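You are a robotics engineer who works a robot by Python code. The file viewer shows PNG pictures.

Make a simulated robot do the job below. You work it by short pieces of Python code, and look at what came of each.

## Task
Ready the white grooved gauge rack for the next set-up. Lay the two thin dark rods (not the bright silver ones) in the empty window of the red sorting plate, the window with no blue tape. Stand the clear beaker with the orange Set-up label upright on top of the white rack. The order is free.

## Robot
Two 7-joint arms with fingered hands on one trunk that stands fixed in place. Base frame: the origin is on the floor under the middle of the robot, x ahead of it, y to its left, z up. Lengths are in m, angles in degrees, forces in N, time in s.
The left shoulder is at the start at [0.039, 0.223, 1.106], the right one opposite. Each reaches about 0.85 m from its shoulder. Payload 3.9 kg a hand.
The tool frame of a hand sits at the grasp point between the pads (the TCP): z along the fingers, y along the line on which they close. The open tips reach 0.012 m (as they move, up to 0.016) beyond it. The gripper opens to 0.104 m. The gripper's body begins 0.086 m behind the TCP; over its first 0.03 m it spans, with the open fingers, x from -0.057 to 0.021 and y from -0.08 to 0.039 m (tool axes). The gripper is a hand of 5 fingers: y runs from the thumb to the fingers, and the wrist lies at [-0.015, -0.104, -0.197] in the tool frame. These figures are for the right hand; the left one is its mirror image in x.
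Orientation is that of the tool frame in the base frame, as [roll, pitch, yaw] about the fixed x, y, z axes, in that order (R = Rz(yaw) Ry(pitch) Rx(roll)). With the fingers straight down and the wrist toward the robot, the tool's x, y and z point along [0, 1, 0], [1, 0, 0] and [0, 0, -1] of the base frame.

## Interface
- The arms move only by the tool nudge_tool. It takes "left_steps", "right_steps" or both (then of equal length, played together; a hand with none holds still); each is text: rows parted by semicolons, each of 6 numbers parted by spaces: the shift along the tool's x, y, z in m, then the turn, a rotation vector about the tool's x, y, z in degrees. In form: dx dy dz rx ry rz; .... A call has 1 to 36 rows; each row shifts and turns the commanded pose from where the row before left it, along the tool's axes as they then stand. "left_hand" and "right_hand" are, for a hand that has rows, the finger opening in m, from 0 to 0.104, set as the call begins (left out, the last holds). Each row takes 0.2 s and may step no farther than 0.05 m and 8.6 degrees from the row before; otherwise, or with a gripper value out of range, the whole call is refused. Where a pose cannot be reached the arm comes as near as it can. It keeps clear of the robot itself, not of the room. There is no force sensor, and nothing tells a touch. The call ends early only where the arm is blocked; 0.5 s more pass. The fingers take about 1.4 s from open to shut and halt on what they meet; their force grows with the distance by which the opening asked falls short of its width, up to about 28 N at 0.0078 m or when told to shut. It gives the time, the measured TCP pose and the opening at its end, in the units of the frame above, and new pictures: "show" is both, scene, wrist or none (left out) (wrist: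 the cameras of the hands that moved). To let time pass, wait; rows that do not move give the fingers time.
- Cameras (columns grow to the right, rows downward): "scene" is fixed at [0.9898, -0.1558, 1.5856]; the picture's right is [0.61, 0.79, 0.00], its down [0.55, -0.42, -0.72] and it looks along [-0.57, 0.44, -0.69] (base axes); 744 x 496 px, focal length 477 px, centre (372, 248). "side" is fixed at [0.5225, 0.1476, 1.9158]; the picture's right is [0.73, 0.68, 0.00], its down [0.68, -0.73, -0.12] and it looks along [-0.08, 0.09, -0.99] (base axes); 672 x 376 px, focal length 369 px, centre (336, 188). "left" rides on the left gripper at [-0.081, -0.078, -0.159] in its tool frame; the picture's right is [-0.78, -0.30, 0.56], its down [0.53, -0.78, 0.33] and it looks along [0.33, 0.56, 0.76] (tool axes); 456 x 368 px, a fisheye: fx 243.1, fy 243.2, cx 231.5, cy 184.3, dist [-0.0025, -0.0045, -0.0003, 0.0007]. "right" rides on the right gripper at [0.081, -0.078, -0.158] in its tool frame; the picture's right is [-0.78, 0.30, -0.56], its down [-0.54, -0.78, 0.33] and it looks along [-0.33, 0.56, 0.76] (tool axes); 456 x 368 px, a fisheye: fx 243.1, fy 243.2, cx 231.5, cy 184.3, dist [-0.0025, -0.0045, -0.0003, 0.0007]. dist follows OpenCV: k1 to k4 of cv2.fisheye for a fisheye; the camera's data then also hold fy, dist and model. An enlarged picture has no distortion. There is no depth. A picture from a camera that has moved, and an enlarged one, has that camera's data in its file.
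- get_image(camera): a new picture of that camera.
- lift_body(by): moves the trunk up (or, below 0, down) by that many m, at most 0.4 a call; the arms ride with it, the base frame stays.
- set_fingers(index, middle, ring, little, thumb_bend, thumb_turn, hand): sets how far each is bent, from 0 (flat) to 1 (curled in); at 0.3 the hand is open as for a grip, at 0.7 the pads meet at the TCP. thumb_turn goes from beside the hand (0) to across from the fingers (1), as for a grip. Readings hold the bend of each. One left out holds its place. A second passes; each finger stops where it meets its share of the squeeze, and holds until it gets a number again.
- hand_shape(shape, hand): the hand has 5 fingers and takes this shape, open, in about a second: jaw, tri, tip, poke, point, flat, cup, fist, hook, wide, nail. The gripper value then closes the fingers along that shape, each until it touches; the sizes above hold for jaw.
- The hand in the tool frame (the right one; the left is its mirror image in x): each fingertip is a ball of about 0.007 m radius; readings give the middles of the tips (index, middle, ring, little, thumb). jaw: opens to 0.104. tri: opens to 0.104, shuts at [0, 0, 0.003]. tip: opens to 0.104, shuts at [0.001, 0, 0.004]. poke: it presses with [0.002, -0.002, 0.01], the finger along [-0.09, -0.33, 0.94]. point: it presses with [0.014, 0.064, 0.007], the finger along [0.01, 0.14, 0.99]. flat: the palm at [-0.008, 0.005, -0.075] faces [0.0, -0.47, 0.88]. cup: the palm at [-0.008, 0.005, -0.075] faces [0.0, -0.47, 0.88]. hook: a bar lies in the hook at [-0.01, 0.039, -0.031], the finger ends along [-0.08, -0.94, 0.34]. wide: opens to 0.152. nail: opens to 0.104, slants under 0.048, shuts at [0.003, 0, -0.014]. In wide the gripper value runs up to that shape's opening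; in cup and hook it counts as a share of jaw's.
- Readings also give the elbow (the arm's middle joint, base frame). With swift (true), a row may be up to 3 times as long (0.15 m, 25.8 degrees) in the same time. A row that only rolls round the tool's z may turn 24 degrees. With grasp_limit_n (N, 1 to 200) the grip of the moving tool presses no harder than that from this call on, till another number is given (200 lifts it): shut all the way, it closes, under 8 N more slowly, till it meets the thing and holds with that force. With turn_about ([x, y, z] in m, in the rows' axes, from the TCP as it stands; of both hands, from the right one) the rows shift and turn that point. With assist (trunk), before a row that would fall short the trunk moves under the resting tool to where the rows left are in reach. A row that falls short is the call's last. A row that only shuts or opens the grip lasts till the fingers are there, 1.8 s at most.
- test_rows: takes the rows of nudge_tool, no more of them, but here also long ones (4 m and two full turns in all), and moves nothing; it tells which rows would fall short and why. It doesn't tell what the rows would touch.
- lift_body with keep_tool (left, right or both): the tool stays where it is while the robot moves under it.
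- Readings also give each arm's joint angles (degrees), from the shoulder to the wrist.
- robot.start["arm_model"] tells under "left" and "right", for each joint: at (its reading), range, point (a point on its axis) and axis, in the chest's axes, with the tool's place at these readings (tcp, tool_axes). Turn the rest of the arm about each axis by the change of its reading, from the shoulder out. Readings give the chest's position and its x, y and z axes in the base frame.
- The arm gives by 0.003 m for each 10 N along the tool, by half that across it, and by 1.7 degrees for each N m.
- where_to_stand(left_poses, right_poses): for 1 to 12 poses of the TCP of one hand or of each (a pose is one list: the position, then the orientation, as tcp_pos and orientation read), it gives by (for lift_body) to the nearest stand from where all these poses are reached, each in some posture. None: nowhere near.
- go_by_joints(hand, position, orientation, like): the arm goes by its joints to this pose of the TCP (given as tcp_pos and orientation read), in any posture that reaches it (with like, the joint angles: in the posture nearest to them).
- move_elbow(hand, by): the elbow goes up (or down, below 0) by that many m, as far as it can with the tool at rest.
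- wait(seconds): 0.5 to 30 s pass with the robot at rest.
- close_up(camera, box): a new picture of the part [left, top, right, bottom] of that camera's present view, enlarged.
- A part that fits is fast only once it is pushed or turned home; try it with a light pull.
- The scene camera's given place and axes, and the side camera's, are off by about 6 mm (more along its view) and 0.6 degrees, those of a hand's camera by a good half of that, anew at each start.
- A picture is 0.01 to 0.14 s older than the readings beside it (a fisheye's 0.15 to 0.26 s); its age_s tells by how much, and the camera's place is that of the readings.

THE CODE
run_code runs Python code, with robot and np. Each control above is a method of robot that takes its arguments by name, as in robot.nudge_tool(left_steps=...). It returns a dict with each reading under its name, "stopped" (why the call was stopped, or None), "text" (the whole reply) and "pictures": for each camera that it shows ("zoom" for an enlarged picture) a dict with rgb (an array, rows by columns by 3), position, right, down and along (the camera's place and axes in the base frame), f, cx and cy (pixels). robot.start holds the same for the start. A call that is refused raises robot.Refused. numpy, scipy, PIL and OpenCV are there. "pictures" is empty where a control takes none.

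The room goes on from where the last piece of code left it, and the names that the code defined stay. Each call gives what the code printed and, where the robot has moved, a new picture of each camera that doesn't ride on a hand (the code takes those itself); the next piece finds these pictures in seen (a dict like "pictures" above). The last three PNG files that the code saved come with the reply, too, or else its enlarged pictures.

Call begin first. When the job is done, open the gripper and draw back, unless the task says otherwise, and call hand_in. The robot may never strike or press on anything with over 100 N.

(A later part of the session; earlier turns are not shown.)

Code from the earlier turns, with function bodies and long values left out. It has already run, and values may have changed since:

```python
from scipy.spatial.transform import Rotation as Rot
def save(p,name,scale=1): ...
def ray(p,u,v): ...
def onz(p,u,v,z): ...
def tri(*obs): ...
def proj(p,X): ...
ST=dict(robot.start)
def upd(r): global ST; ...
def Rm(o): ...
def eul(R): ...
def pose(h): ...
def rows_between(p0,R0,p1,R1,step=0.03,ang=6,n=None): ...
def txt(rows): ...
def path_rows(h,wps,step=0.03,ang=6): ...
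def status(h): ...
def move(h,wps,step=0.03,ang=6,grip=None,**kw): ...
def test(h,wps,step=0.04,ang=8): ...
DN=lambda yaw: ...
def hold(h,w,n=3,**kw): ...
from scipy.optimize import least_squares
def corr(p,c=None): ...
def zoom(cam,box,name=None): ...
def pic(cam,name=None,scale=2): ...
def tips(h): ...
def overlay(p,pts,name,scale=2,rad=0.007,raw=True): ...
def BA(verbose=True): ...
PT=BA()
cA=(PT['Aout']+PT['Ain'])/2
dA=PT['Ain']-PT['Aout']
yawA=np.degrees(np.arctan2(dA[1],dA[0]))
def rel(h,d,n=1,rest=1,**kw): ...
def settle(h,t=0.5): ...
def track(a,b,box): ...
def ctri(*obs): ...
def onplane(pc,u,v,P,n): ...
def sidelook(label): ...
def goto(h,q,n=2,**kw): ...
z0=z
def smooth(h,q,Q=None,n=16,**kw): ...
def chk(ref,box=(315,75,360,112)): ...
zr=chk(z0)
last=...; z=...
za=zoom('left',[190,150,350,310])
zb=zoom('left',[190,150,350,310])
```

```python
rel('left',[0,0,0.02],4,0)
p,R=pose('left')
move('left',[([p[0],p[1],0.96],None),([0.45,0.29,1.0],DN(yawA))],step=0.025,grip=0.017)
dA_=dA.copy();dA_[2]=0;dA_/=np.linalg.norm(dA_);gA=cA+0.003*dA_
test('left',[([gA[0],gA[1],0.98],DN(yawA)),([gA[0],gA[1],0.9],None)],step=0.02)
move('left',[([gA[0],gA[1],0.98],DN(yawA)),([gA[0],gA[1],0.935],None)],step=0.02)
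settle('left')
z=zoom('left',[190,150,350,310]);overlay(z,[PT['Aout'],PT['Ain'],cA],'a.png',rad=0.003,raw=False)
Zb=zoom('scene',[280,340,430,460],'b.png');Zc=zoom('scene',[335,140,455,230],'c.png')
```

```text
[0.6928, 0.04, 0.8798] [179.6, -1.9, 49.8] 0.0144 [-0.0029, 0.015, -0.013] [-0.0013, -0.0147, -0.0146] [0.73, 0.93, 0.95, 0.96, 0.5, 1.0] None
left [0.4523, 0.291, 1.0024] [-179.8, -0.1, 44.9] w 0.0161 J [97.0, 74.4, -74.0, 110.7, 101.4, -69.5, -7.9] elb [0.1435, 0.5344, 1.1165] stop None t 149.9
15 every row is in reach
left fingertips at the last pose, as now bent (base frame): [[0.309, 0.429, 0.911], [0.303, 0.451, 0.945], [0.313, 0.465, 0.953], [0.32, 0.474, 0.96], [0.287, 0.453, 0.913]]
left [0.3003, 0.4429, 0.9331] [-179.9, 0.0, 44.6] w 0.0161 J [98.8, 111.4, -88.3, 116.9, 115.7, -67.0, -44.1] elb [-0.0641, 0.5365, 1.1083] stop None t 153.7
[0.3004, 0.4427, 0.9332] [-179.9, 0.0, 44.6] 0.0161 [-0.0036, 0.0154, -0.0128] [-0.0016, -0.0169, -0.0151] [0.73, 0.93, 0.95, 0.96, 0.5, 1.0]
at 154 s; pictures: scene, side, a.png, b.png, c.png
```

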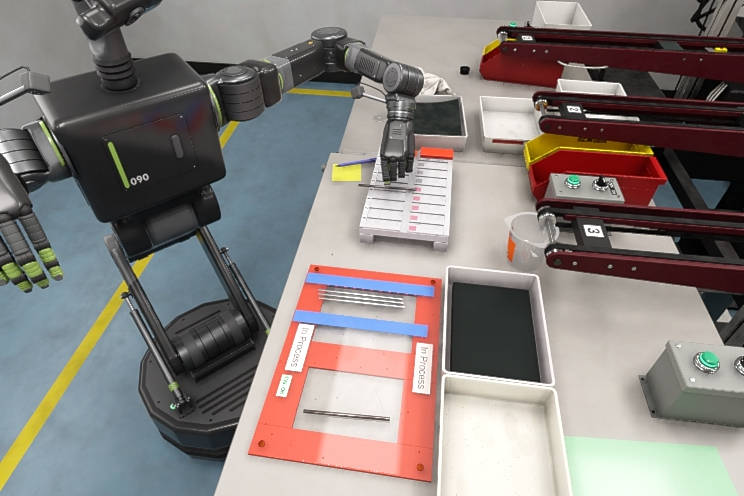

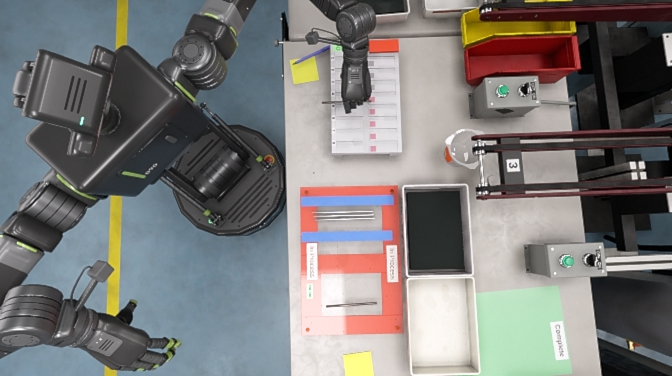

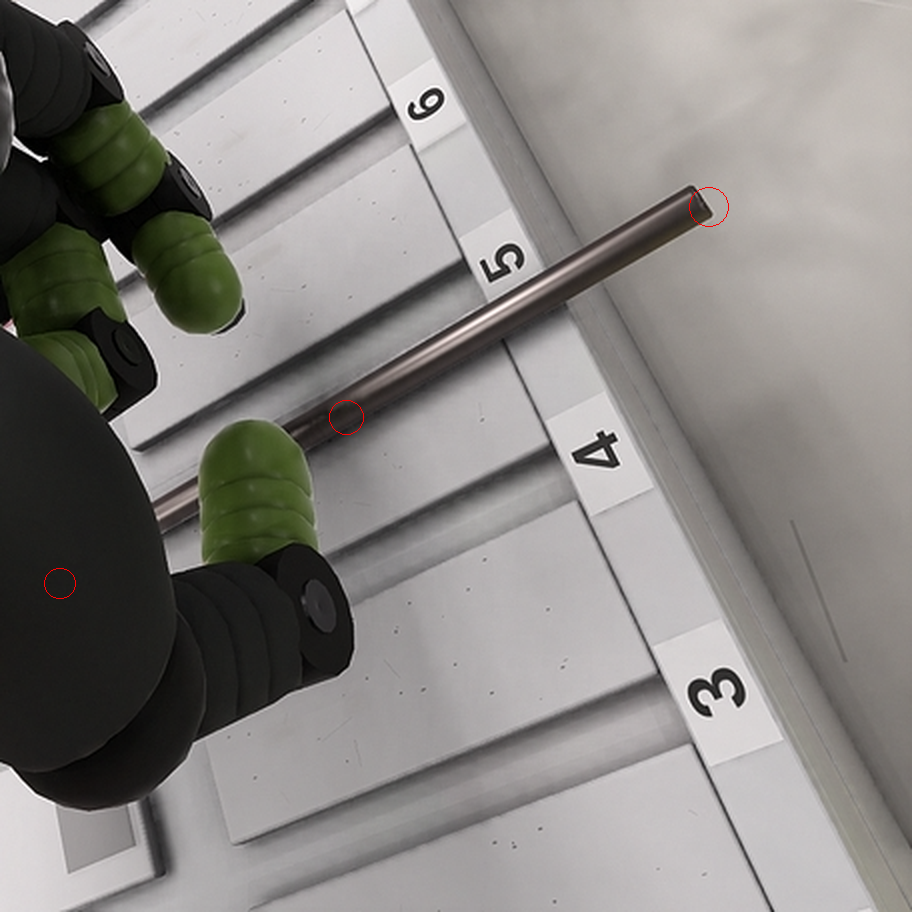

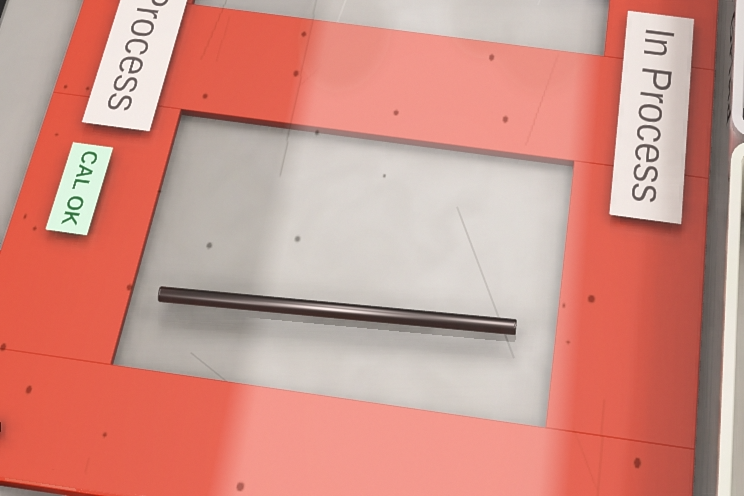

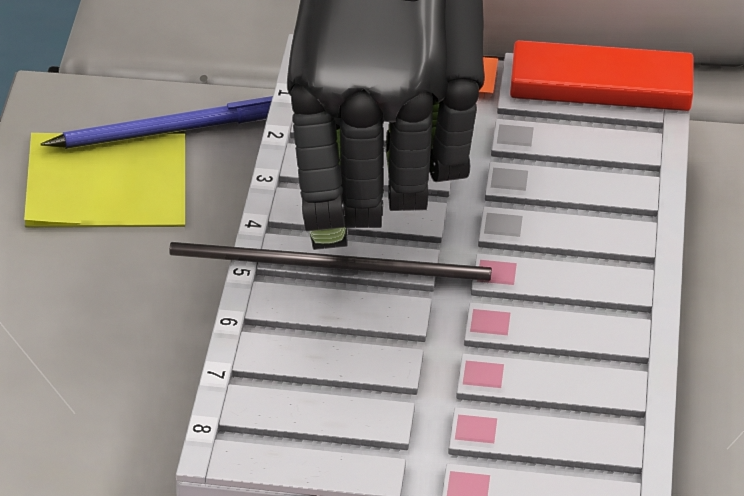

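```python
g=gA+0.0005*dA_
goto('left',[g[0],g[1],0.913],3);settle('left')
goto('left',[g[0],g[1],0.9065],2);settle('left')
zr=zoom('left',[190,150,350,310]);overlay(zr,[PT['Aout'],PT['Ain'],cA],'a.png',rad=0.003,raw=False)
p,R=pose('left');q=corr(zr)
print(ST['left_fingertips'])
```

```text
[0.2998, 0.4423, 0.9142] [-179.9, 0.0, 44.6] 0.0161 [-0.0036, 0.0154, -0.0128] [-0.0016, -0.0169, -0.0151] [0.73, 0.93, 0.95, 0.96, 0.5, 1.0] None
[0.3, 0.4425, 0.9142] [-179.9, 0.0, 44.6] 0.0161 [-0.0036, 0.0154, -0.0128] [-0.0016, -0.0169, -0.0151] [0.73, 0.93, 0.95, 0.96, 0.5, 1.0]
[0.3012, 0.4447, 0.9044] [-179.9, 0.0, 44.6] 0.0161 [-0.0036, 0.0154, -0.0128] [-0.0016, -0.0169, -0.0151] [0.73, 0.93, 0.95, 0.96, 0.5, 1.0] None
[0.3011, 0.4447, 0.9046] [-179.9, 0.0, 44.6] 0.0161 [-0.0036, 0.0154, -0.0128] [-0.0016, -0.0169, -0.0151] [0.73, 0.93, 0.95, 0.96, 0.5, 1.0]
[[-0.0036, 0.0154, -0.0128], [0.0075, -0.0039, -0.0464], [0.0253, -0.0067, -0.0552], [0.0357, -0.0078, -0.0615], [-0.0016, -0.0169, -0.0151]]
at 157 s; pictures: scene, side, a.png
```

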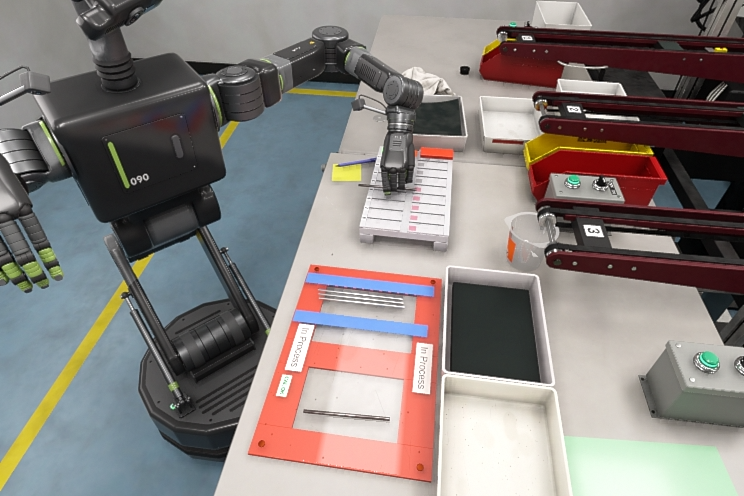

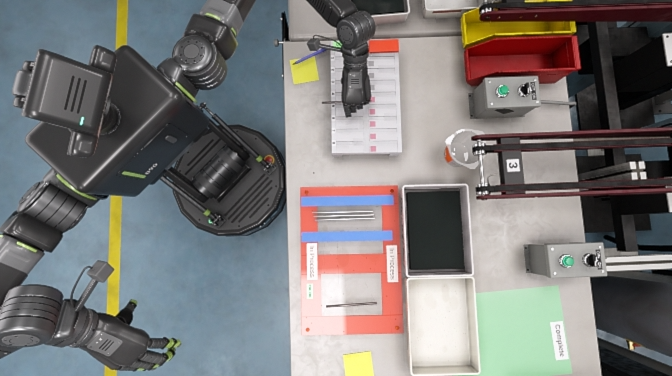

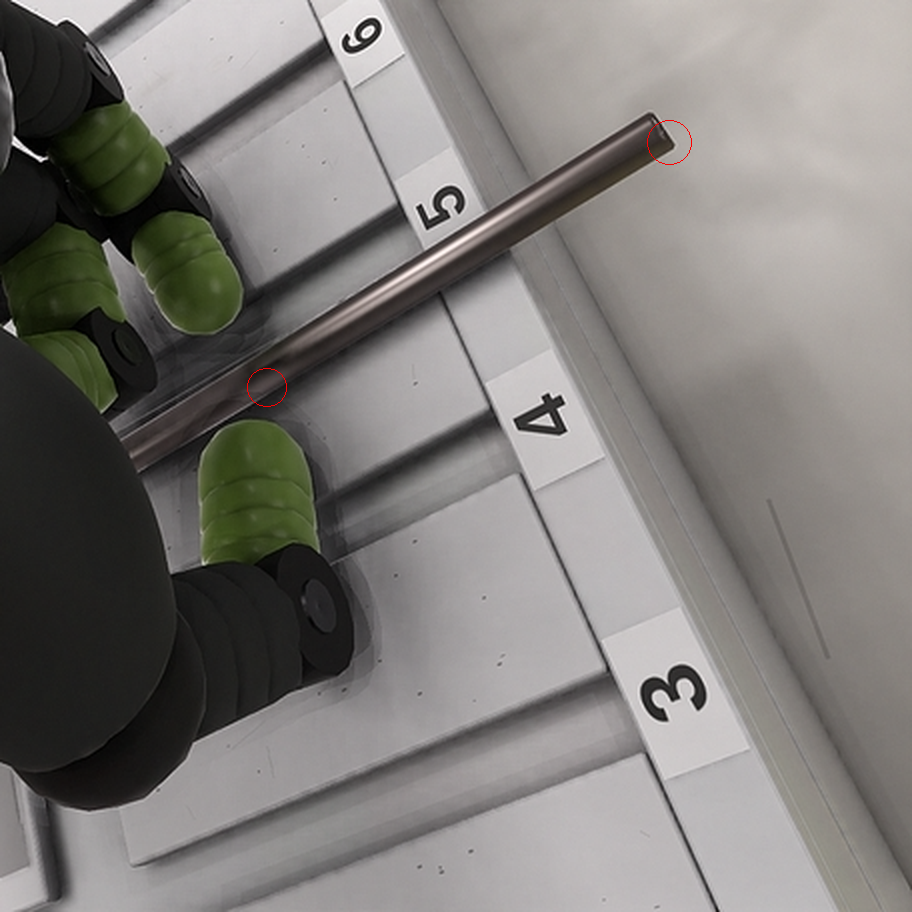

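```python
r=upd(robot.nudge_tool(left_steps=txt([[0,0.0015,0,0,0,0],[0]*6])));settle('left')
zr=zoom('left',[190,150,350,310]);last=np.zeros(3)
for i in range(4):
    rel('left',[0,0,-0.0012],1,1);settle('left');z=zoom('left',[190,150,350,310])
    s=track(zr,z,(315,325,360,365));print('   3:',s,'5:',track(zr,z,(200,85,240,120)))
    if last[0]-s[0]<0.8: break
    last=s
save(z,'a.png',2)
```

```text
[0.3027, 0.4435, 0.9057] [-179.9, 0.0, 44.6] 0.0161 [-0.0036, 0.0154, -0.0128] [-0.0016, -0.0169, -0.0151] [0.73, 0.93, 0.95, 0.96, 0.5, 1.0]
[0.3044, 0.4431, 0.9047] [-179.9, 0.0, 44.6] 0.0161 [-0.0036, 0.0154, -0.0128] [-0.0016, -0.0169, -0.0151] [0.73, 0.93, 0.95, 0.96, 0.5, 1.0] None
[0.3044, 0.4431, 0.9047] [-179.9, 0.0, 44.6] 0.0161 [-0.0036, 0.0154, -0.0128] [-0.0016, -0.0169, -0.0151] [0.73, 0.93, 0.95, 0.96, 0.5, 1.0]
   3: [ 0.19 -0.12  0.99] 5: [-0.33 -1.07  0.97]
at 159 s; pictures: scene, side, a.png
```

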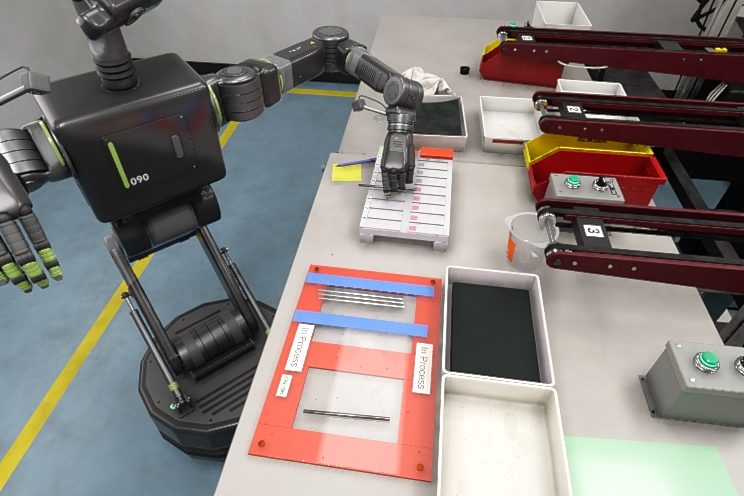

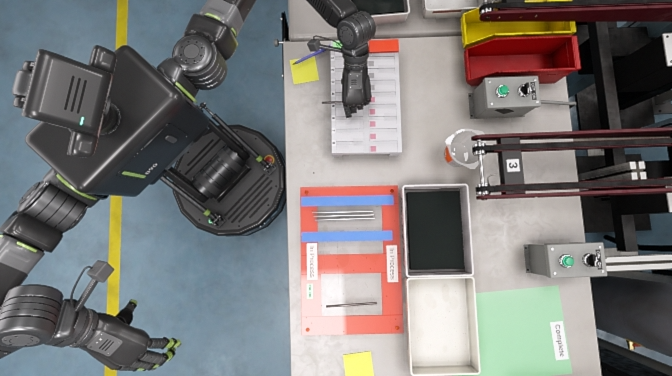

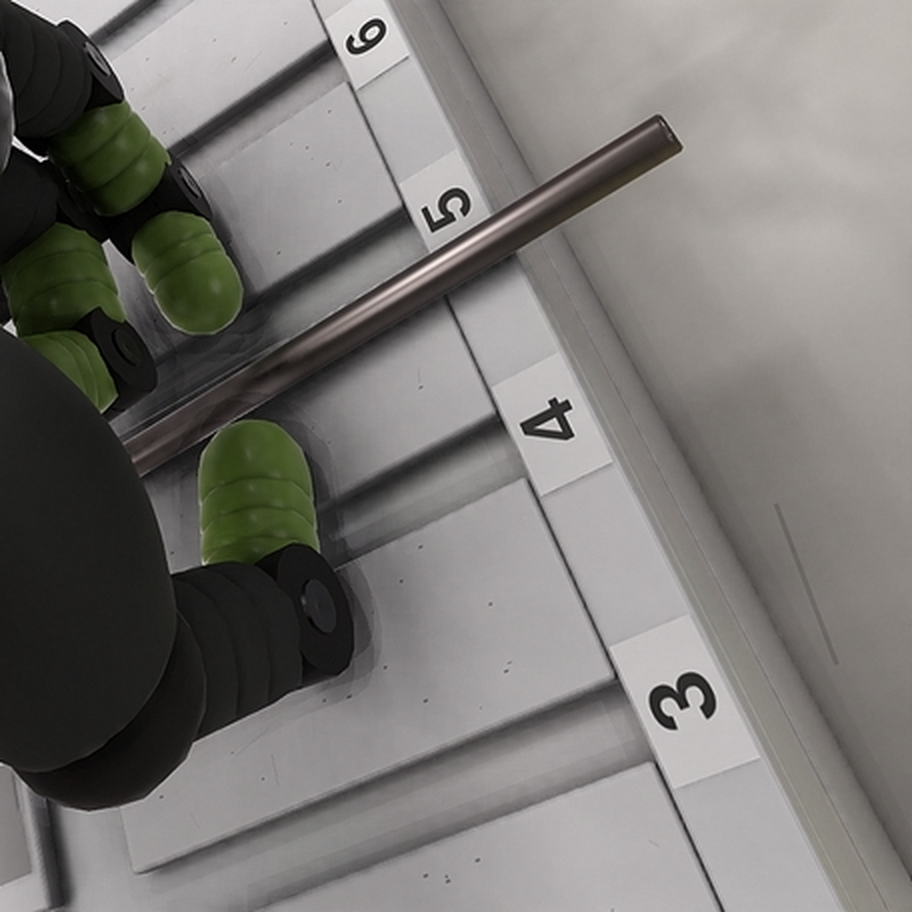

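```python
def motion(ref,cur,boxes,zp):
    q=corr(ref);X=[];U=[]
    for b in boxes:
        t=track(ref,cur,b);c=np.array([(b[0]+b[2])/2,(b[1]+b[3])/2])
        if t[2]>0.9 and np.hypot(t[0],t[1])<25: X.append(onz(q,*c,zp));U.append(c+t[:2])
    def res(x):
        q2=dict(q);Rr=Rot.from_rotvec(x[3:]).as_matrix();tc=q['position']+0.16*np.array([0.7,0,-1])
        q2['position']=tc+x[:3]+Rr@(q['position']-tc)
        for k in('right','down','along'): q2[k]=Rr@q[k]
        return np.r_[np.concatenate([(proj(q2,a)-u)/0.15 for a,u in zip(X,U)]),x[3:]/np.radians(0.15)]
    s=least_squares(res,np.zeros(6),x_scale=0.001);return (s.x[:3]*1000).round(2),np.degrees(s.x[3:]).round(2),len(X)
BX=[(315,325,360,372),(200,85,245,120),(252,190,295,228),(165,3,202,35),(50,405,95,445),(305,370,345,400),(240,228,285,255)]
print(motion(zr,z,BX,0.9085))
for i in range(2):
    rel('left',[0,0,-0.0012],1,1);settle('left');z=zoom('left',[190,150,350,310])
    print('   ',motion(zr,z,BX,0.9085),'idx',track(zr,z,(70,108,118,162)),'th',track(zr,z,(103,212,155,275)))
save(z,'a.png',2)
```

```text
(array([ 0.18,  0.12, -0.63]), array([ 0.11, -0.  , -0.  ]), 7)
[0.3036, 0.4435, 0.9029] [-179.9, 0.0, 44.6] 0.0165 [-0.0033, 0.0159, -0.0136] [-0.0016, -0.0169, -0.0151] [0.73, 0.93, 0.95, 0.96, 0.5, 1.0] None
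[0.3037, 0.4436, 0.9027] [-179.9, 0.0, 44.6] 0.0169 [-0.0035, 0.0162, -0.0134] [-0.0016, -0.0169, -0.0151] [0.73, 0.93, 0.95, 0.96, 0.5, 1.0]
    (array([ 0.06, -0.46, -2.23]), array([-0.15,  0.1 , -0.01]), 7) idx [-1.01 -1.86  0.95] th [-0.    0.11  0.88]
[0.3035, 0.4437, 0.9027] [-180.0, -0.1, 44.6] 0.017 [-0.0035, 0.0162, -0.0134] [-0.0016, -0.0169, -0.0151] [0.73, 0.93, 0.95, 0.96, 0.5, 1.0] None
[0.3034, 0.4437, 0.9027] [-180.0, -0.1, 44.6] 0.017 [-0.0035, 0.0162, -0.0134] [-0.0016, -0.0169, -0.0151] [0.73, 0.93, 0.95, 0.96, 0.5, 1.0]
    (array([-0.1 , -0.37, -2.05]), array([-0.01, -0.14, -0.02]), 7) idx [-1.99 -1.83  0.94] th [0.14 0.44 0.84]
at 162 s; pictures: scene, side, a.png
```

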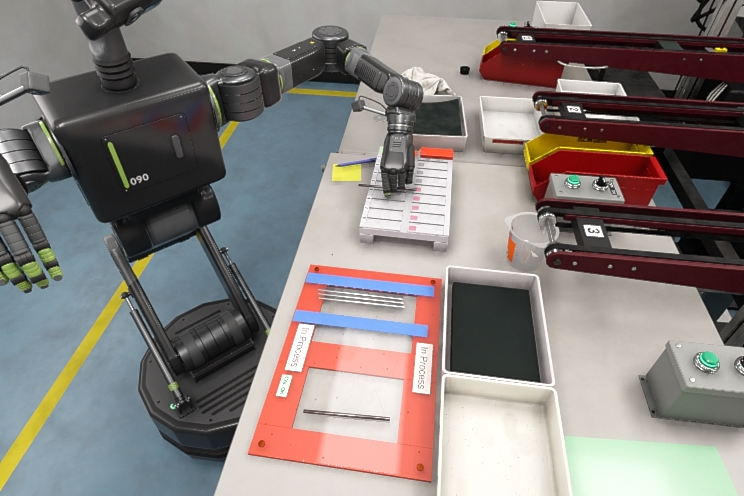

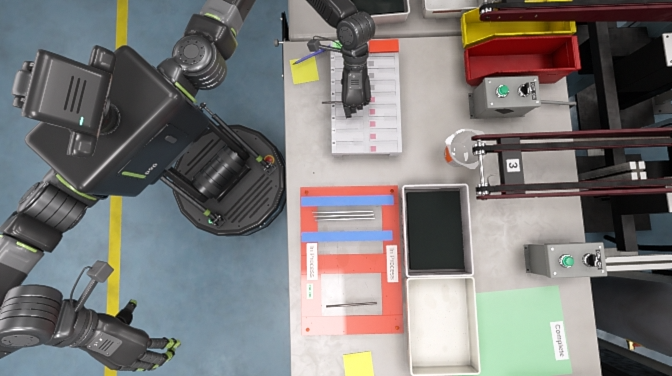

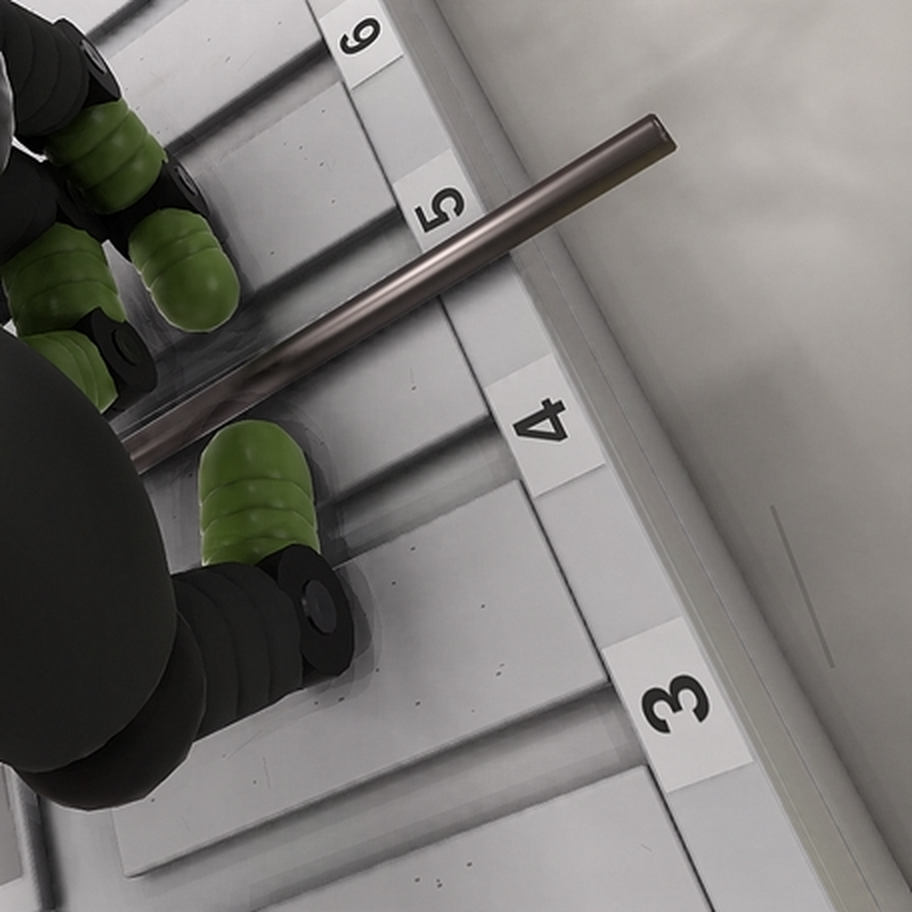

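```python
rel('left',[0,0,-0.0007],1,1)
hold('left',0.0,3,grasp_limit_n=5);settle('left',1.0)
z=zoom('left',[190,150,350,310]);save(z,'a.png',2);print(motion(zr,z,BX,0.9085))
zz=zoom('left',[205,190,265,250]);save(zz,'b.png',2)
```

```text
[0.3037, 0.4438, 0.9027] [180.0, -0.2, 44.6] 0.0169 [-0.0035, 0.0162, -0.0134] [-0.0016, -0.0169, -0.0151] [0.73, 0.93, 0.95, 0.96, 0.5, 1.0] None
left [0.3026, 0.4428, 0.9022] [-179.9, -0.2, 44.6] w 0.0038 J [96.7, 111.0, -93.0, 116.4, 114.8, -61.3, -47.1] elb [-0.0621, 0.5352, 1.109] stop None t 163.4
[[-0.003, 0.0099, -0.014], [0.0075, -0.0039, -0.0464], [0.0253, -0.0067, -0.0552], [0.0357, -0.0078, -0.0615], [-0.0019, -0.0077, -0.0158]] [0.75, 0.93, 0.95, 0.96, 0.5, 1.0]
[0.3042, 0.4433, 0.902] [-179.9, -0.2, 44.6] 0.0048 [-0.004, 0.009, -0.0141] [-0.0035, -0.0079, -0.015] [0.75, 0.98, 1.0, 1.0, 0.5, 1.0]
(array([ 0.92, -0.18, -3.37]), array([-0.22,  0.09, -0.05]), 5)
at 164 s; pictures: scene, side, a.png, b.png
```

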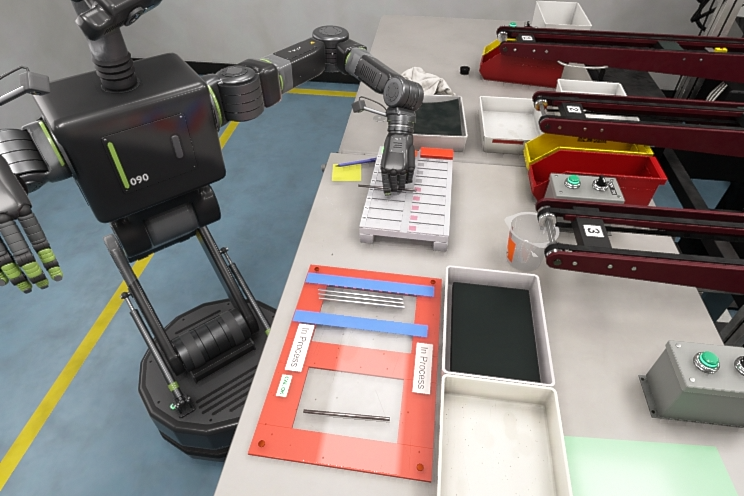

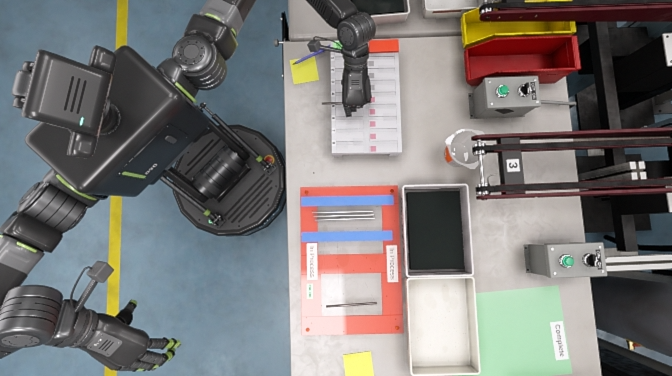

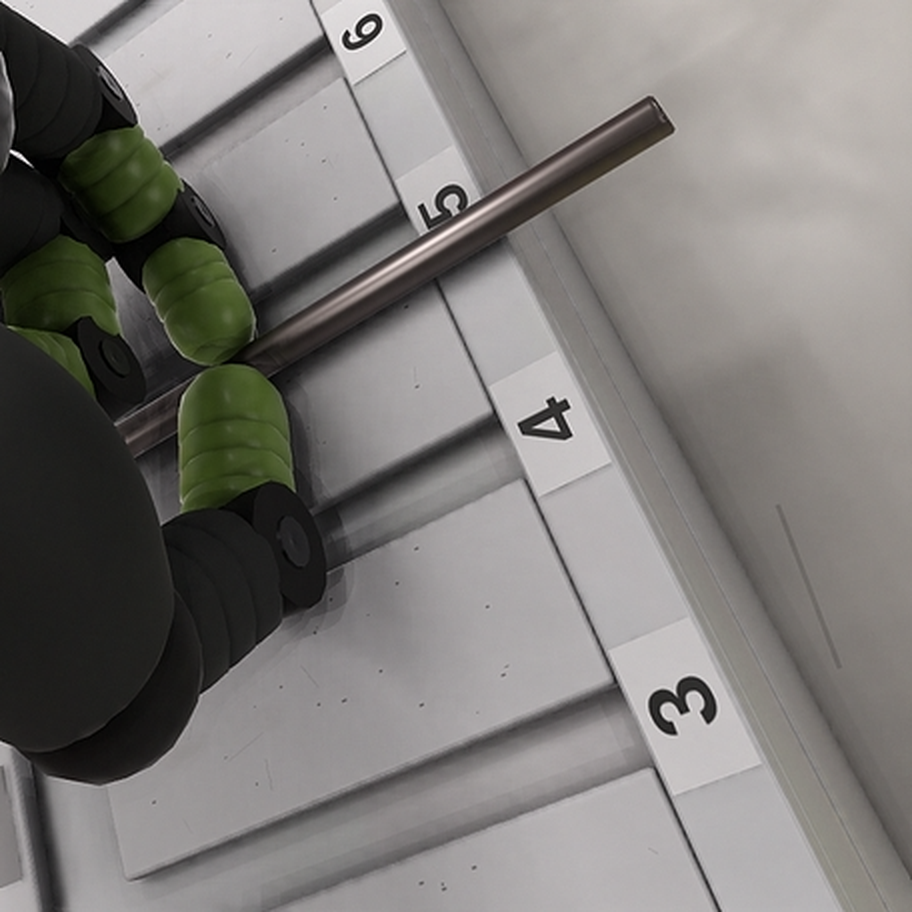

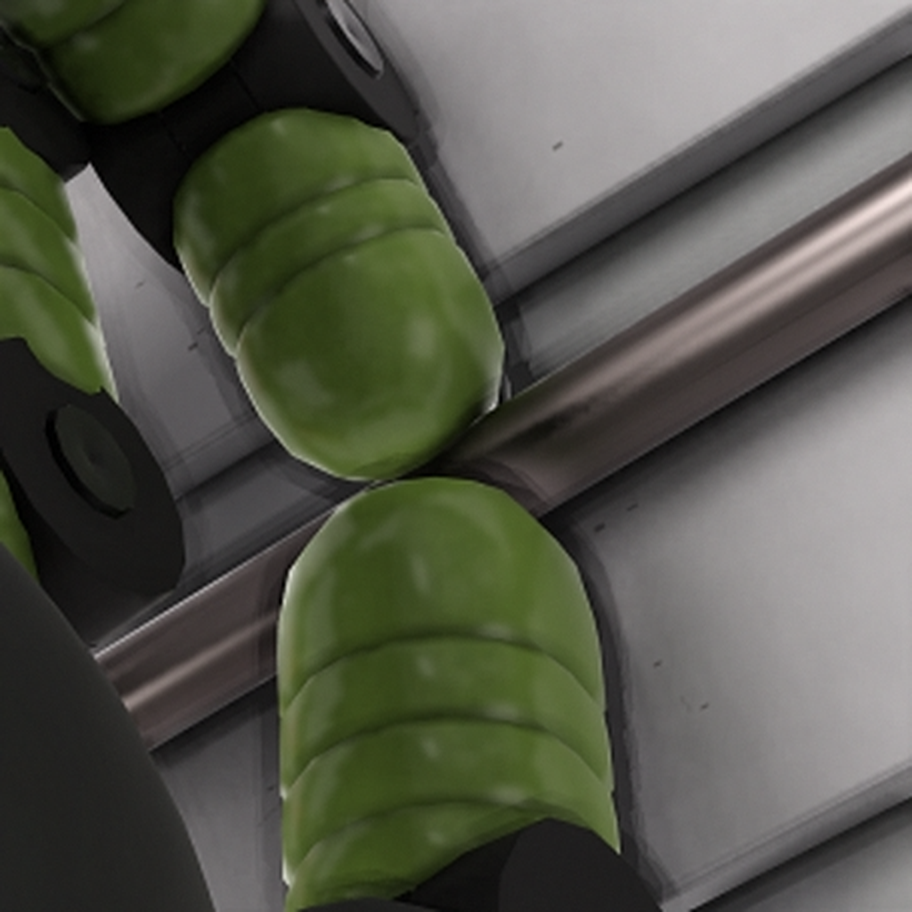

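```python
hold('left',0.0,3,grasp_limit_n=10);settle('left',1.0);za=zoom('left',[190,150,350,310])
rel('left',[0,0,0.002],1,1);settle('left',1.0);zb=zoom('left',[190,150,350,310])
rel('left',[0,0,0.007],1,1);settle('left',1.0);zc=zoom('left',[190,150,350,310])
settle('left',3.0);zd=zoom('left',[190,150,350,310])
save(np.vstack([np.hstack([za['rgb'],zb['rgb']]),np.hstack([zc['rgb'],zd['rgb']])]),'a.png',1.4)
Zb=zoom('scene',[335,140,455,230],'b.png');Zc=zoom('side',[310,65,400,135],'c.png')
```

```text
left [0.3041, 0.4433, 0.902] [-179.9, -0.2, 44.6] w 0.0048 J [96.7, 111.0, -93.1, 116.4, 114.8, -61.2, -47.1] elb [-0.0624, 0.5361, 1.1092] stop None t 165.2
[[-0.004, 0.009, -0.0141], [0.0075, -0.0028, -0.0542], [0.025, -0.0045, -0.0608], [0.0372, -0.0061, -0.068], [-0.0035, -0.0079, -0.015]] [0.75, 0.98, 0.99, 1.0, 0.5, 1.0]
[0.3042, 0.4433, 0.9021] [180.0, -0.2, 44.6] 0.0047 [-0.004, 0.009, -0.0141] [-0.0035, -0.0079, -0.015] [0.75, 0.97, 0.99, 1.0, 0.5, 1.0]
[0.3027, 0.4441, 0.9019] [-179.9, -0.1, 44.6] 0.0029 [-0.0047, 0.0089, -0.0146] [-0.0018, -0.0084, -0.0167] [0.75, 0.98, 0.99, 1.0, 0.5, 1.0] None
[0.3028, 0.4441, 0.9019] [-179.9, -0.1, 44.6] 0.0024 [-0.0047, 0.0089, -0.0146] [-0.0029, -0.0074, -0.0156] [0.75, 1.0, 1.0, 1.0, 0.5, 1.0]
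[0.3032, 0.4432, 0.9086] [-179.9, -0.2, 44.6] 0.002 [-0.0047, 0.0089, -0.0146] [-0.0037, -0.0067, -0.0151] [0.75, 1.0, 1.0, 1.0, 0.5, 1.0] None
[0.303, 0.4432, 0.9083] [-179.9, -0.1, 44.6] 0.002 [-0.0047, 0.0089, -0.0146] [-0.0037, -0.0067, -0.0151] [0.75, 1.0, 1.0, 1.0, 0.5, 1.0]
[0.303, 0.4432, 0.9083] [-179.9, -0.1, 44.6] 0.002 [-0.0047, 0.0089, -0.0146] [-0.0037, -0.0067, -0.0151] [0.75, 1.0, 1.0, 1.0, 0.5, 1.0]
at 173 s; pictures: scene, side, a.png, b.png, c.png
```

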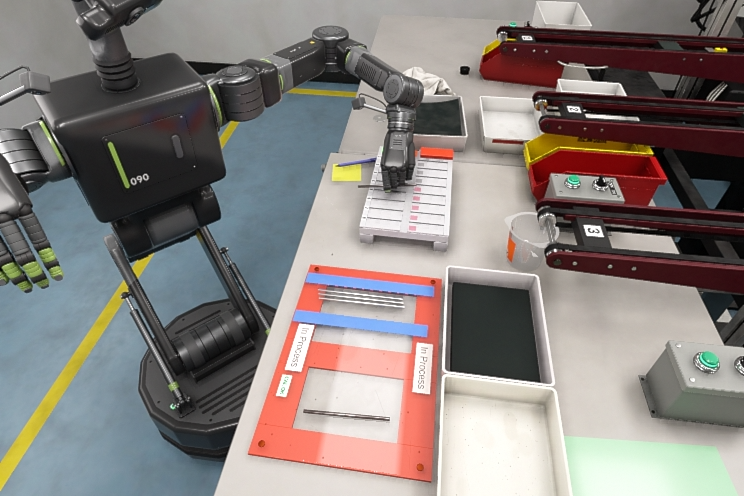

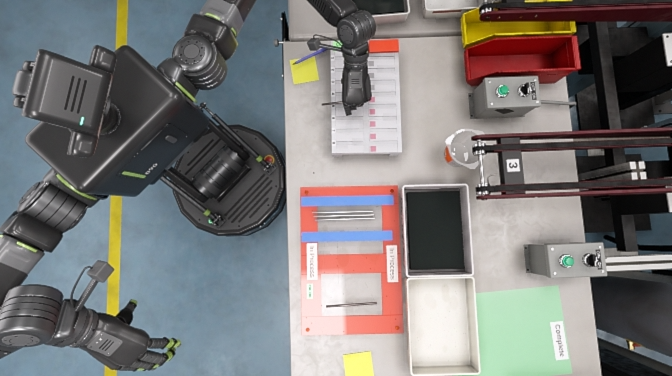

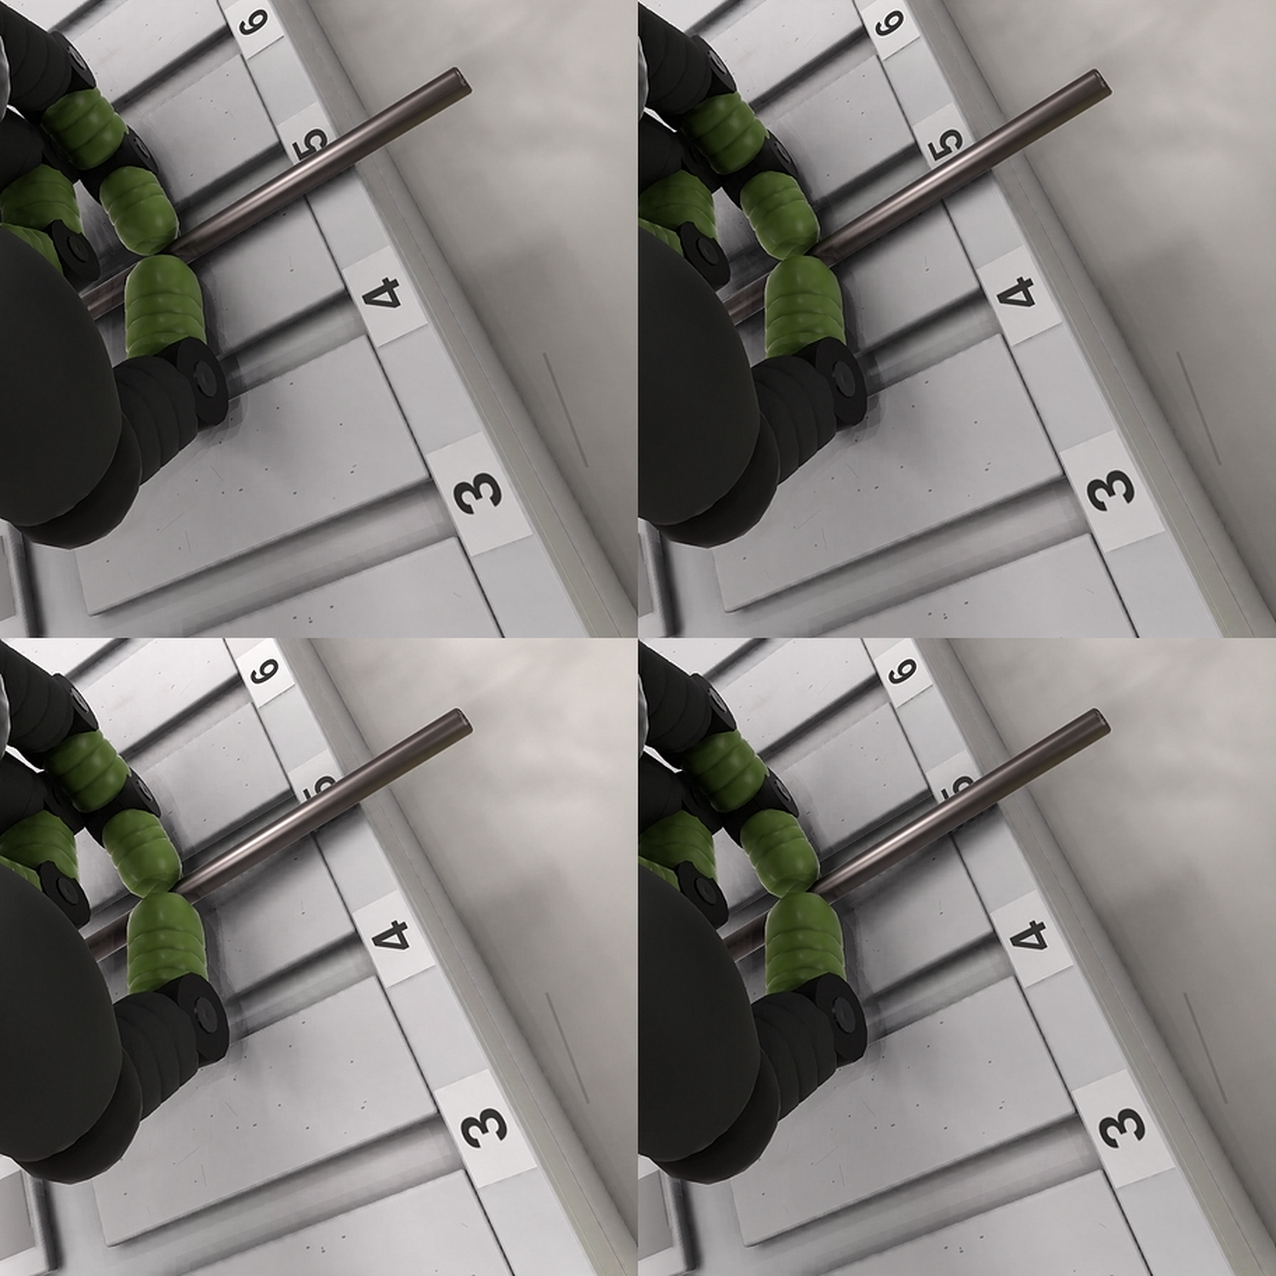

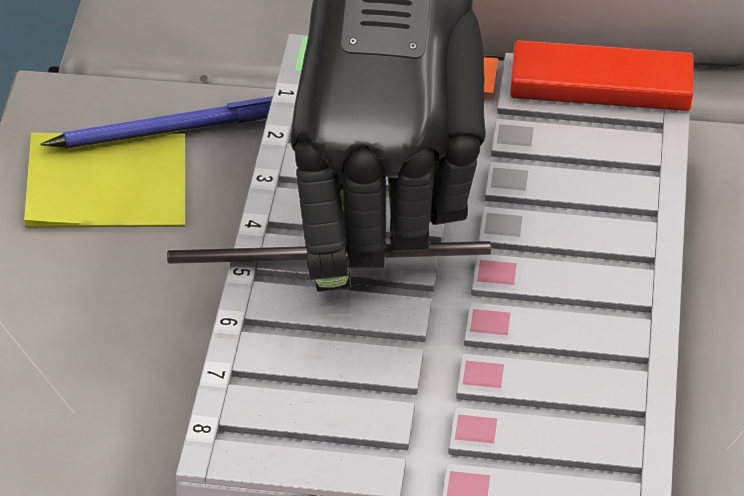

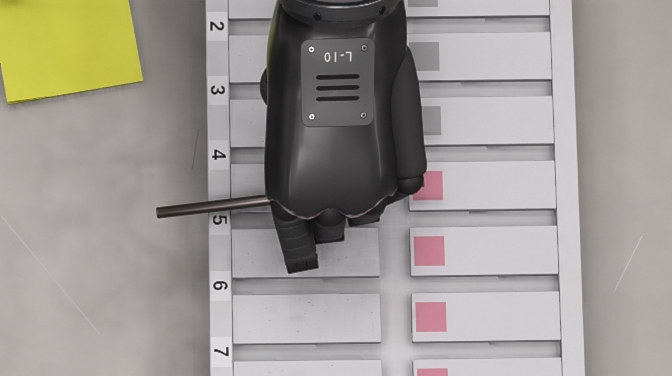

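```python
z0=zd;EB=(305,40,350,78)
print(ST['left_fingertips'])
print(ctri((Zb,169,257),(Zc,157,213),(zd,(1104-638)/1.4,(721-638)/1.4)))
settle('left',6.0);z=chk(z0,EB)
for k in range(2):
    r=upd(robot.nudge_tool(left_steps=txt([[0,0.007,0,0,0,0],[0,-0.014,0,0,0,0],[0,0.014,0,0,0,0],[0,-0.014,0,0,0,0],[0,0.007,0,0,0,0],[0]*6])));settle('left');z=chk(z0,EB)
r=upd(robot.nudge_tool(left_steps=txt([[0,0,-0.005,0,0,2],[0,0,0.005,0,0,-4],[0,0,-0.005,0,0,4],[0,0,0.005,0,0,-2],[0]*6])));settle('left');z=chk(z0,EB)
print(ST['left_fingertips'])
save(z,'a.png',2)
zz=zoom('left',[205,190,265,250]);save(zz,'b.png',2)
```

```text
[[-0.0047, 0.0089, -0.0146], [0.0074, -0.0022, -0.0584], [0.0247, -0.0041, -0.0656], [0.0373, -0.0055, -0.0704], [-0.0037, -0.0067, -0.0151]]
(array([0.2537, 0.3868, 0.9129]), [0.0007, 0.0008, 0.0009])
[0.303, 0.4432, 0.9083] [-179.9, -0.1, 44.6] 0.0016 [-0.0047, 0.0089, -0.0146] [-0.0037, -0.0067, -0.0151] [0.75, 1.0, 1.0, 1.0, 0.5, 1.0]
   end [1.38 2.67 0.98] w 0.0016 [0.75, 1.0, 1.0, 1.0, 0.5, 1.0] [-0.0047, 0.0089, -0.0146] [-0.0037, -0.0067, -0.0151]
[0.3036, 0.4443, 0.9099] [-179.9, -0.1, 44.6] 0.0016 [-0.0047, 0.0089, -0.0146] [-0.0037, -0.0067, -0.0151] [0.75, 1.0, 1.0, 1.0, 0.5, 1.0]
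   end [1.6  2.76 0.99] w 0.0016 [0.75, 1.0, 1.0, 1.0, 0.5, 1.0] [-0.0047, 0.0089, -0.0146] [-0.0037, -0.0067, -0.0151]
[0.303, 0.4447, 0.9096] [-179.9, -0.1, 44.6] 0.0009 [-0.0054, 0.0075, -0.0138] [-0.002, -0.0085, -0.0147] [0.76, 1.0, 1.0, 1.0, 0.5, 1.0]
   end [16.26 29.65  0.93] w 0.0009 [0.76, 1.0, 1.0, 1.0, 0.5, 1.0] [-0.0054, 0.0075, -0.0138] [-0.002, -0.0085, -0.0147]
[0.3027, 0.4439, 0.9084] [179.7, -0.1, 44.6] 0.001 [-0.0035, 0.0072, -0.0135] [-0.002, -0.0085, -0.0147] [0.75, 1.0, 1.0, 1.0, 0.5, 1.0]
   end [1.78 8.87 0.99] w 0.001 [0.75, 1.0, 1.0, 1.0, 0.5, 1.0] [-0.0035, 0.0072, -0.0135] [-0.002, -0.0085, -0.0147]
[[-0.0035, 0.0072, -0.0135], [0.0074, -0.0022, -0.0584], [0.0247, -0.0041, -0.0656], [0.0373, -0.0055, -0.0704], [-0.002, -0.0085, -0.0147]]
at 184 s; pictures: scene, side, a.png, b.png
```

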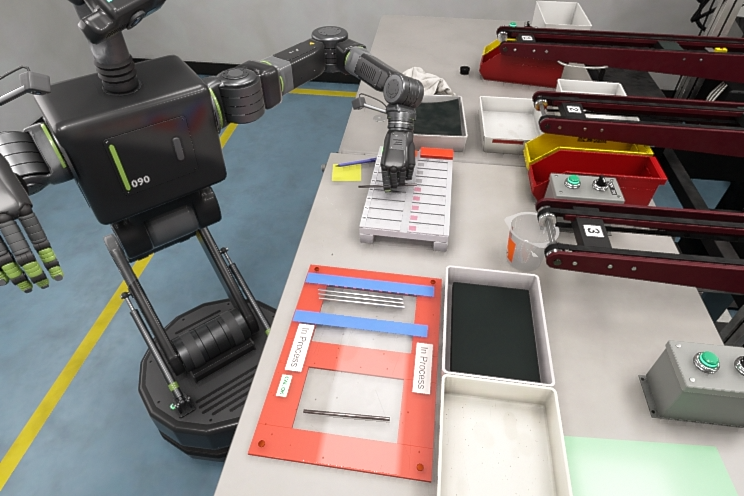

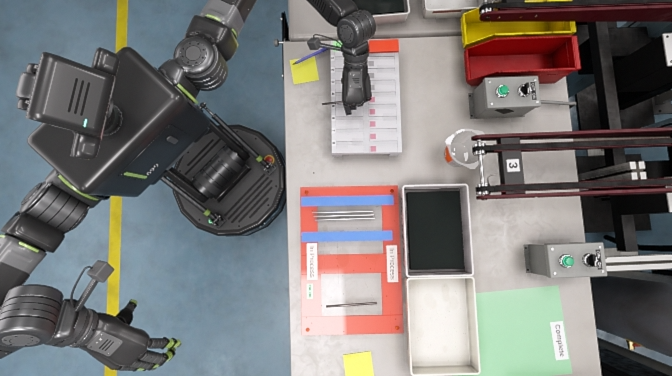

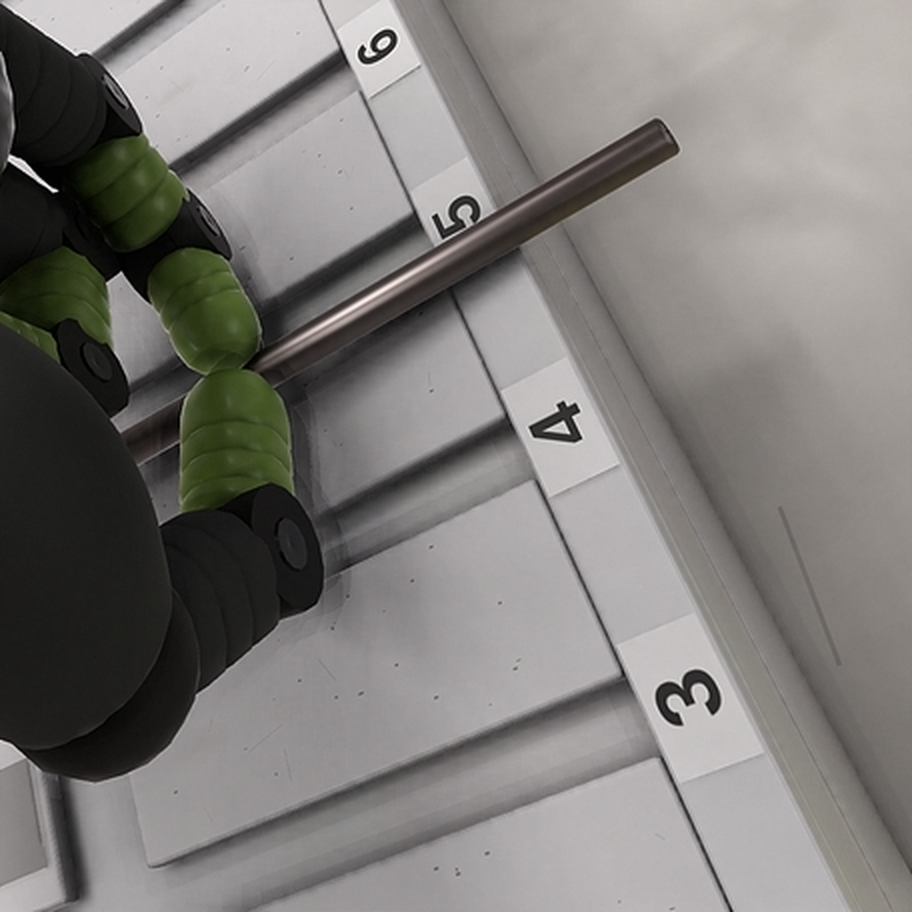

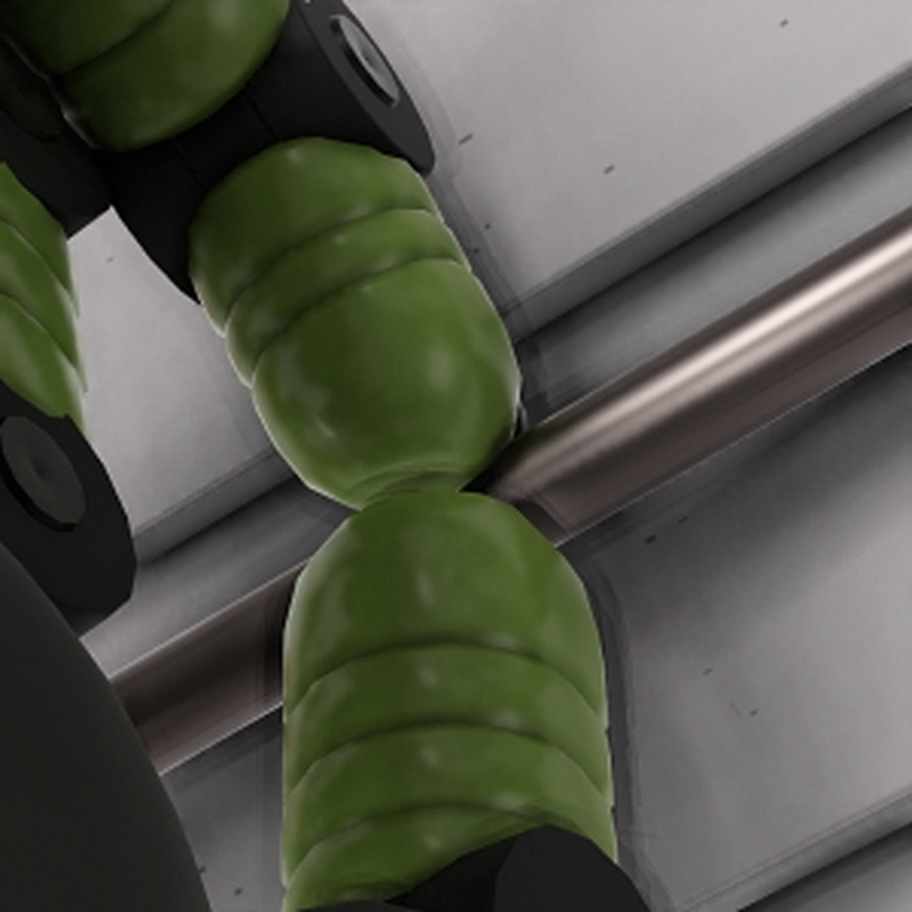

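```python
r=upd(robot.nudge_tool(left_steps=txt([[0,-0.0025,0,0,0,0]]*4+[[0]*6])));settle('left');za=chk(z0,EB)
rel('left',[0,0,-0.004],2,1);settle('left');zr=zoom('left',[190,150,350,310])
save(zr,'a.png',2)
```

```text
[0.2957, 0.4513, 0.9086] [179.7, -0.1, 44.6] 0.0008 [-0.0035, 0.0072, -0.0135] [-0.0025, -0.0079, -0.0145] [0.76, 1.0, 1.0, 1.0, 0.5, 1.0]
   end [-3.01  0.28  0.98] w 0.0008 [0.76, 1.0, 1.0, 1.0, 0.5, 1.0] [-0.0035, 0.0072, -0.0135] [-0.0025, -0.0079, -0.0145]
[0.2952, 0.4517, 0.9055] [179.7, 0.0, 44.6] 0.0014 [-0.0044, 0.0067, -0.0154] [-0.0025, -0.0079, -0.0145] [0.76, 1.0, 1.0, 1.0, 0.5, 1.0] None
[0.2951, 0.4517, 0.9057] [179.7, 0.0, 44.6] 0.0014 [-0.0044, 0.0067, -0.0154] [-0.0025, -0.0079, -0.0145] [0.76, 1.0, 1.0, 1.0, 0.5, 1.0]
at 187 s; pictures: scene, side, a.png
```

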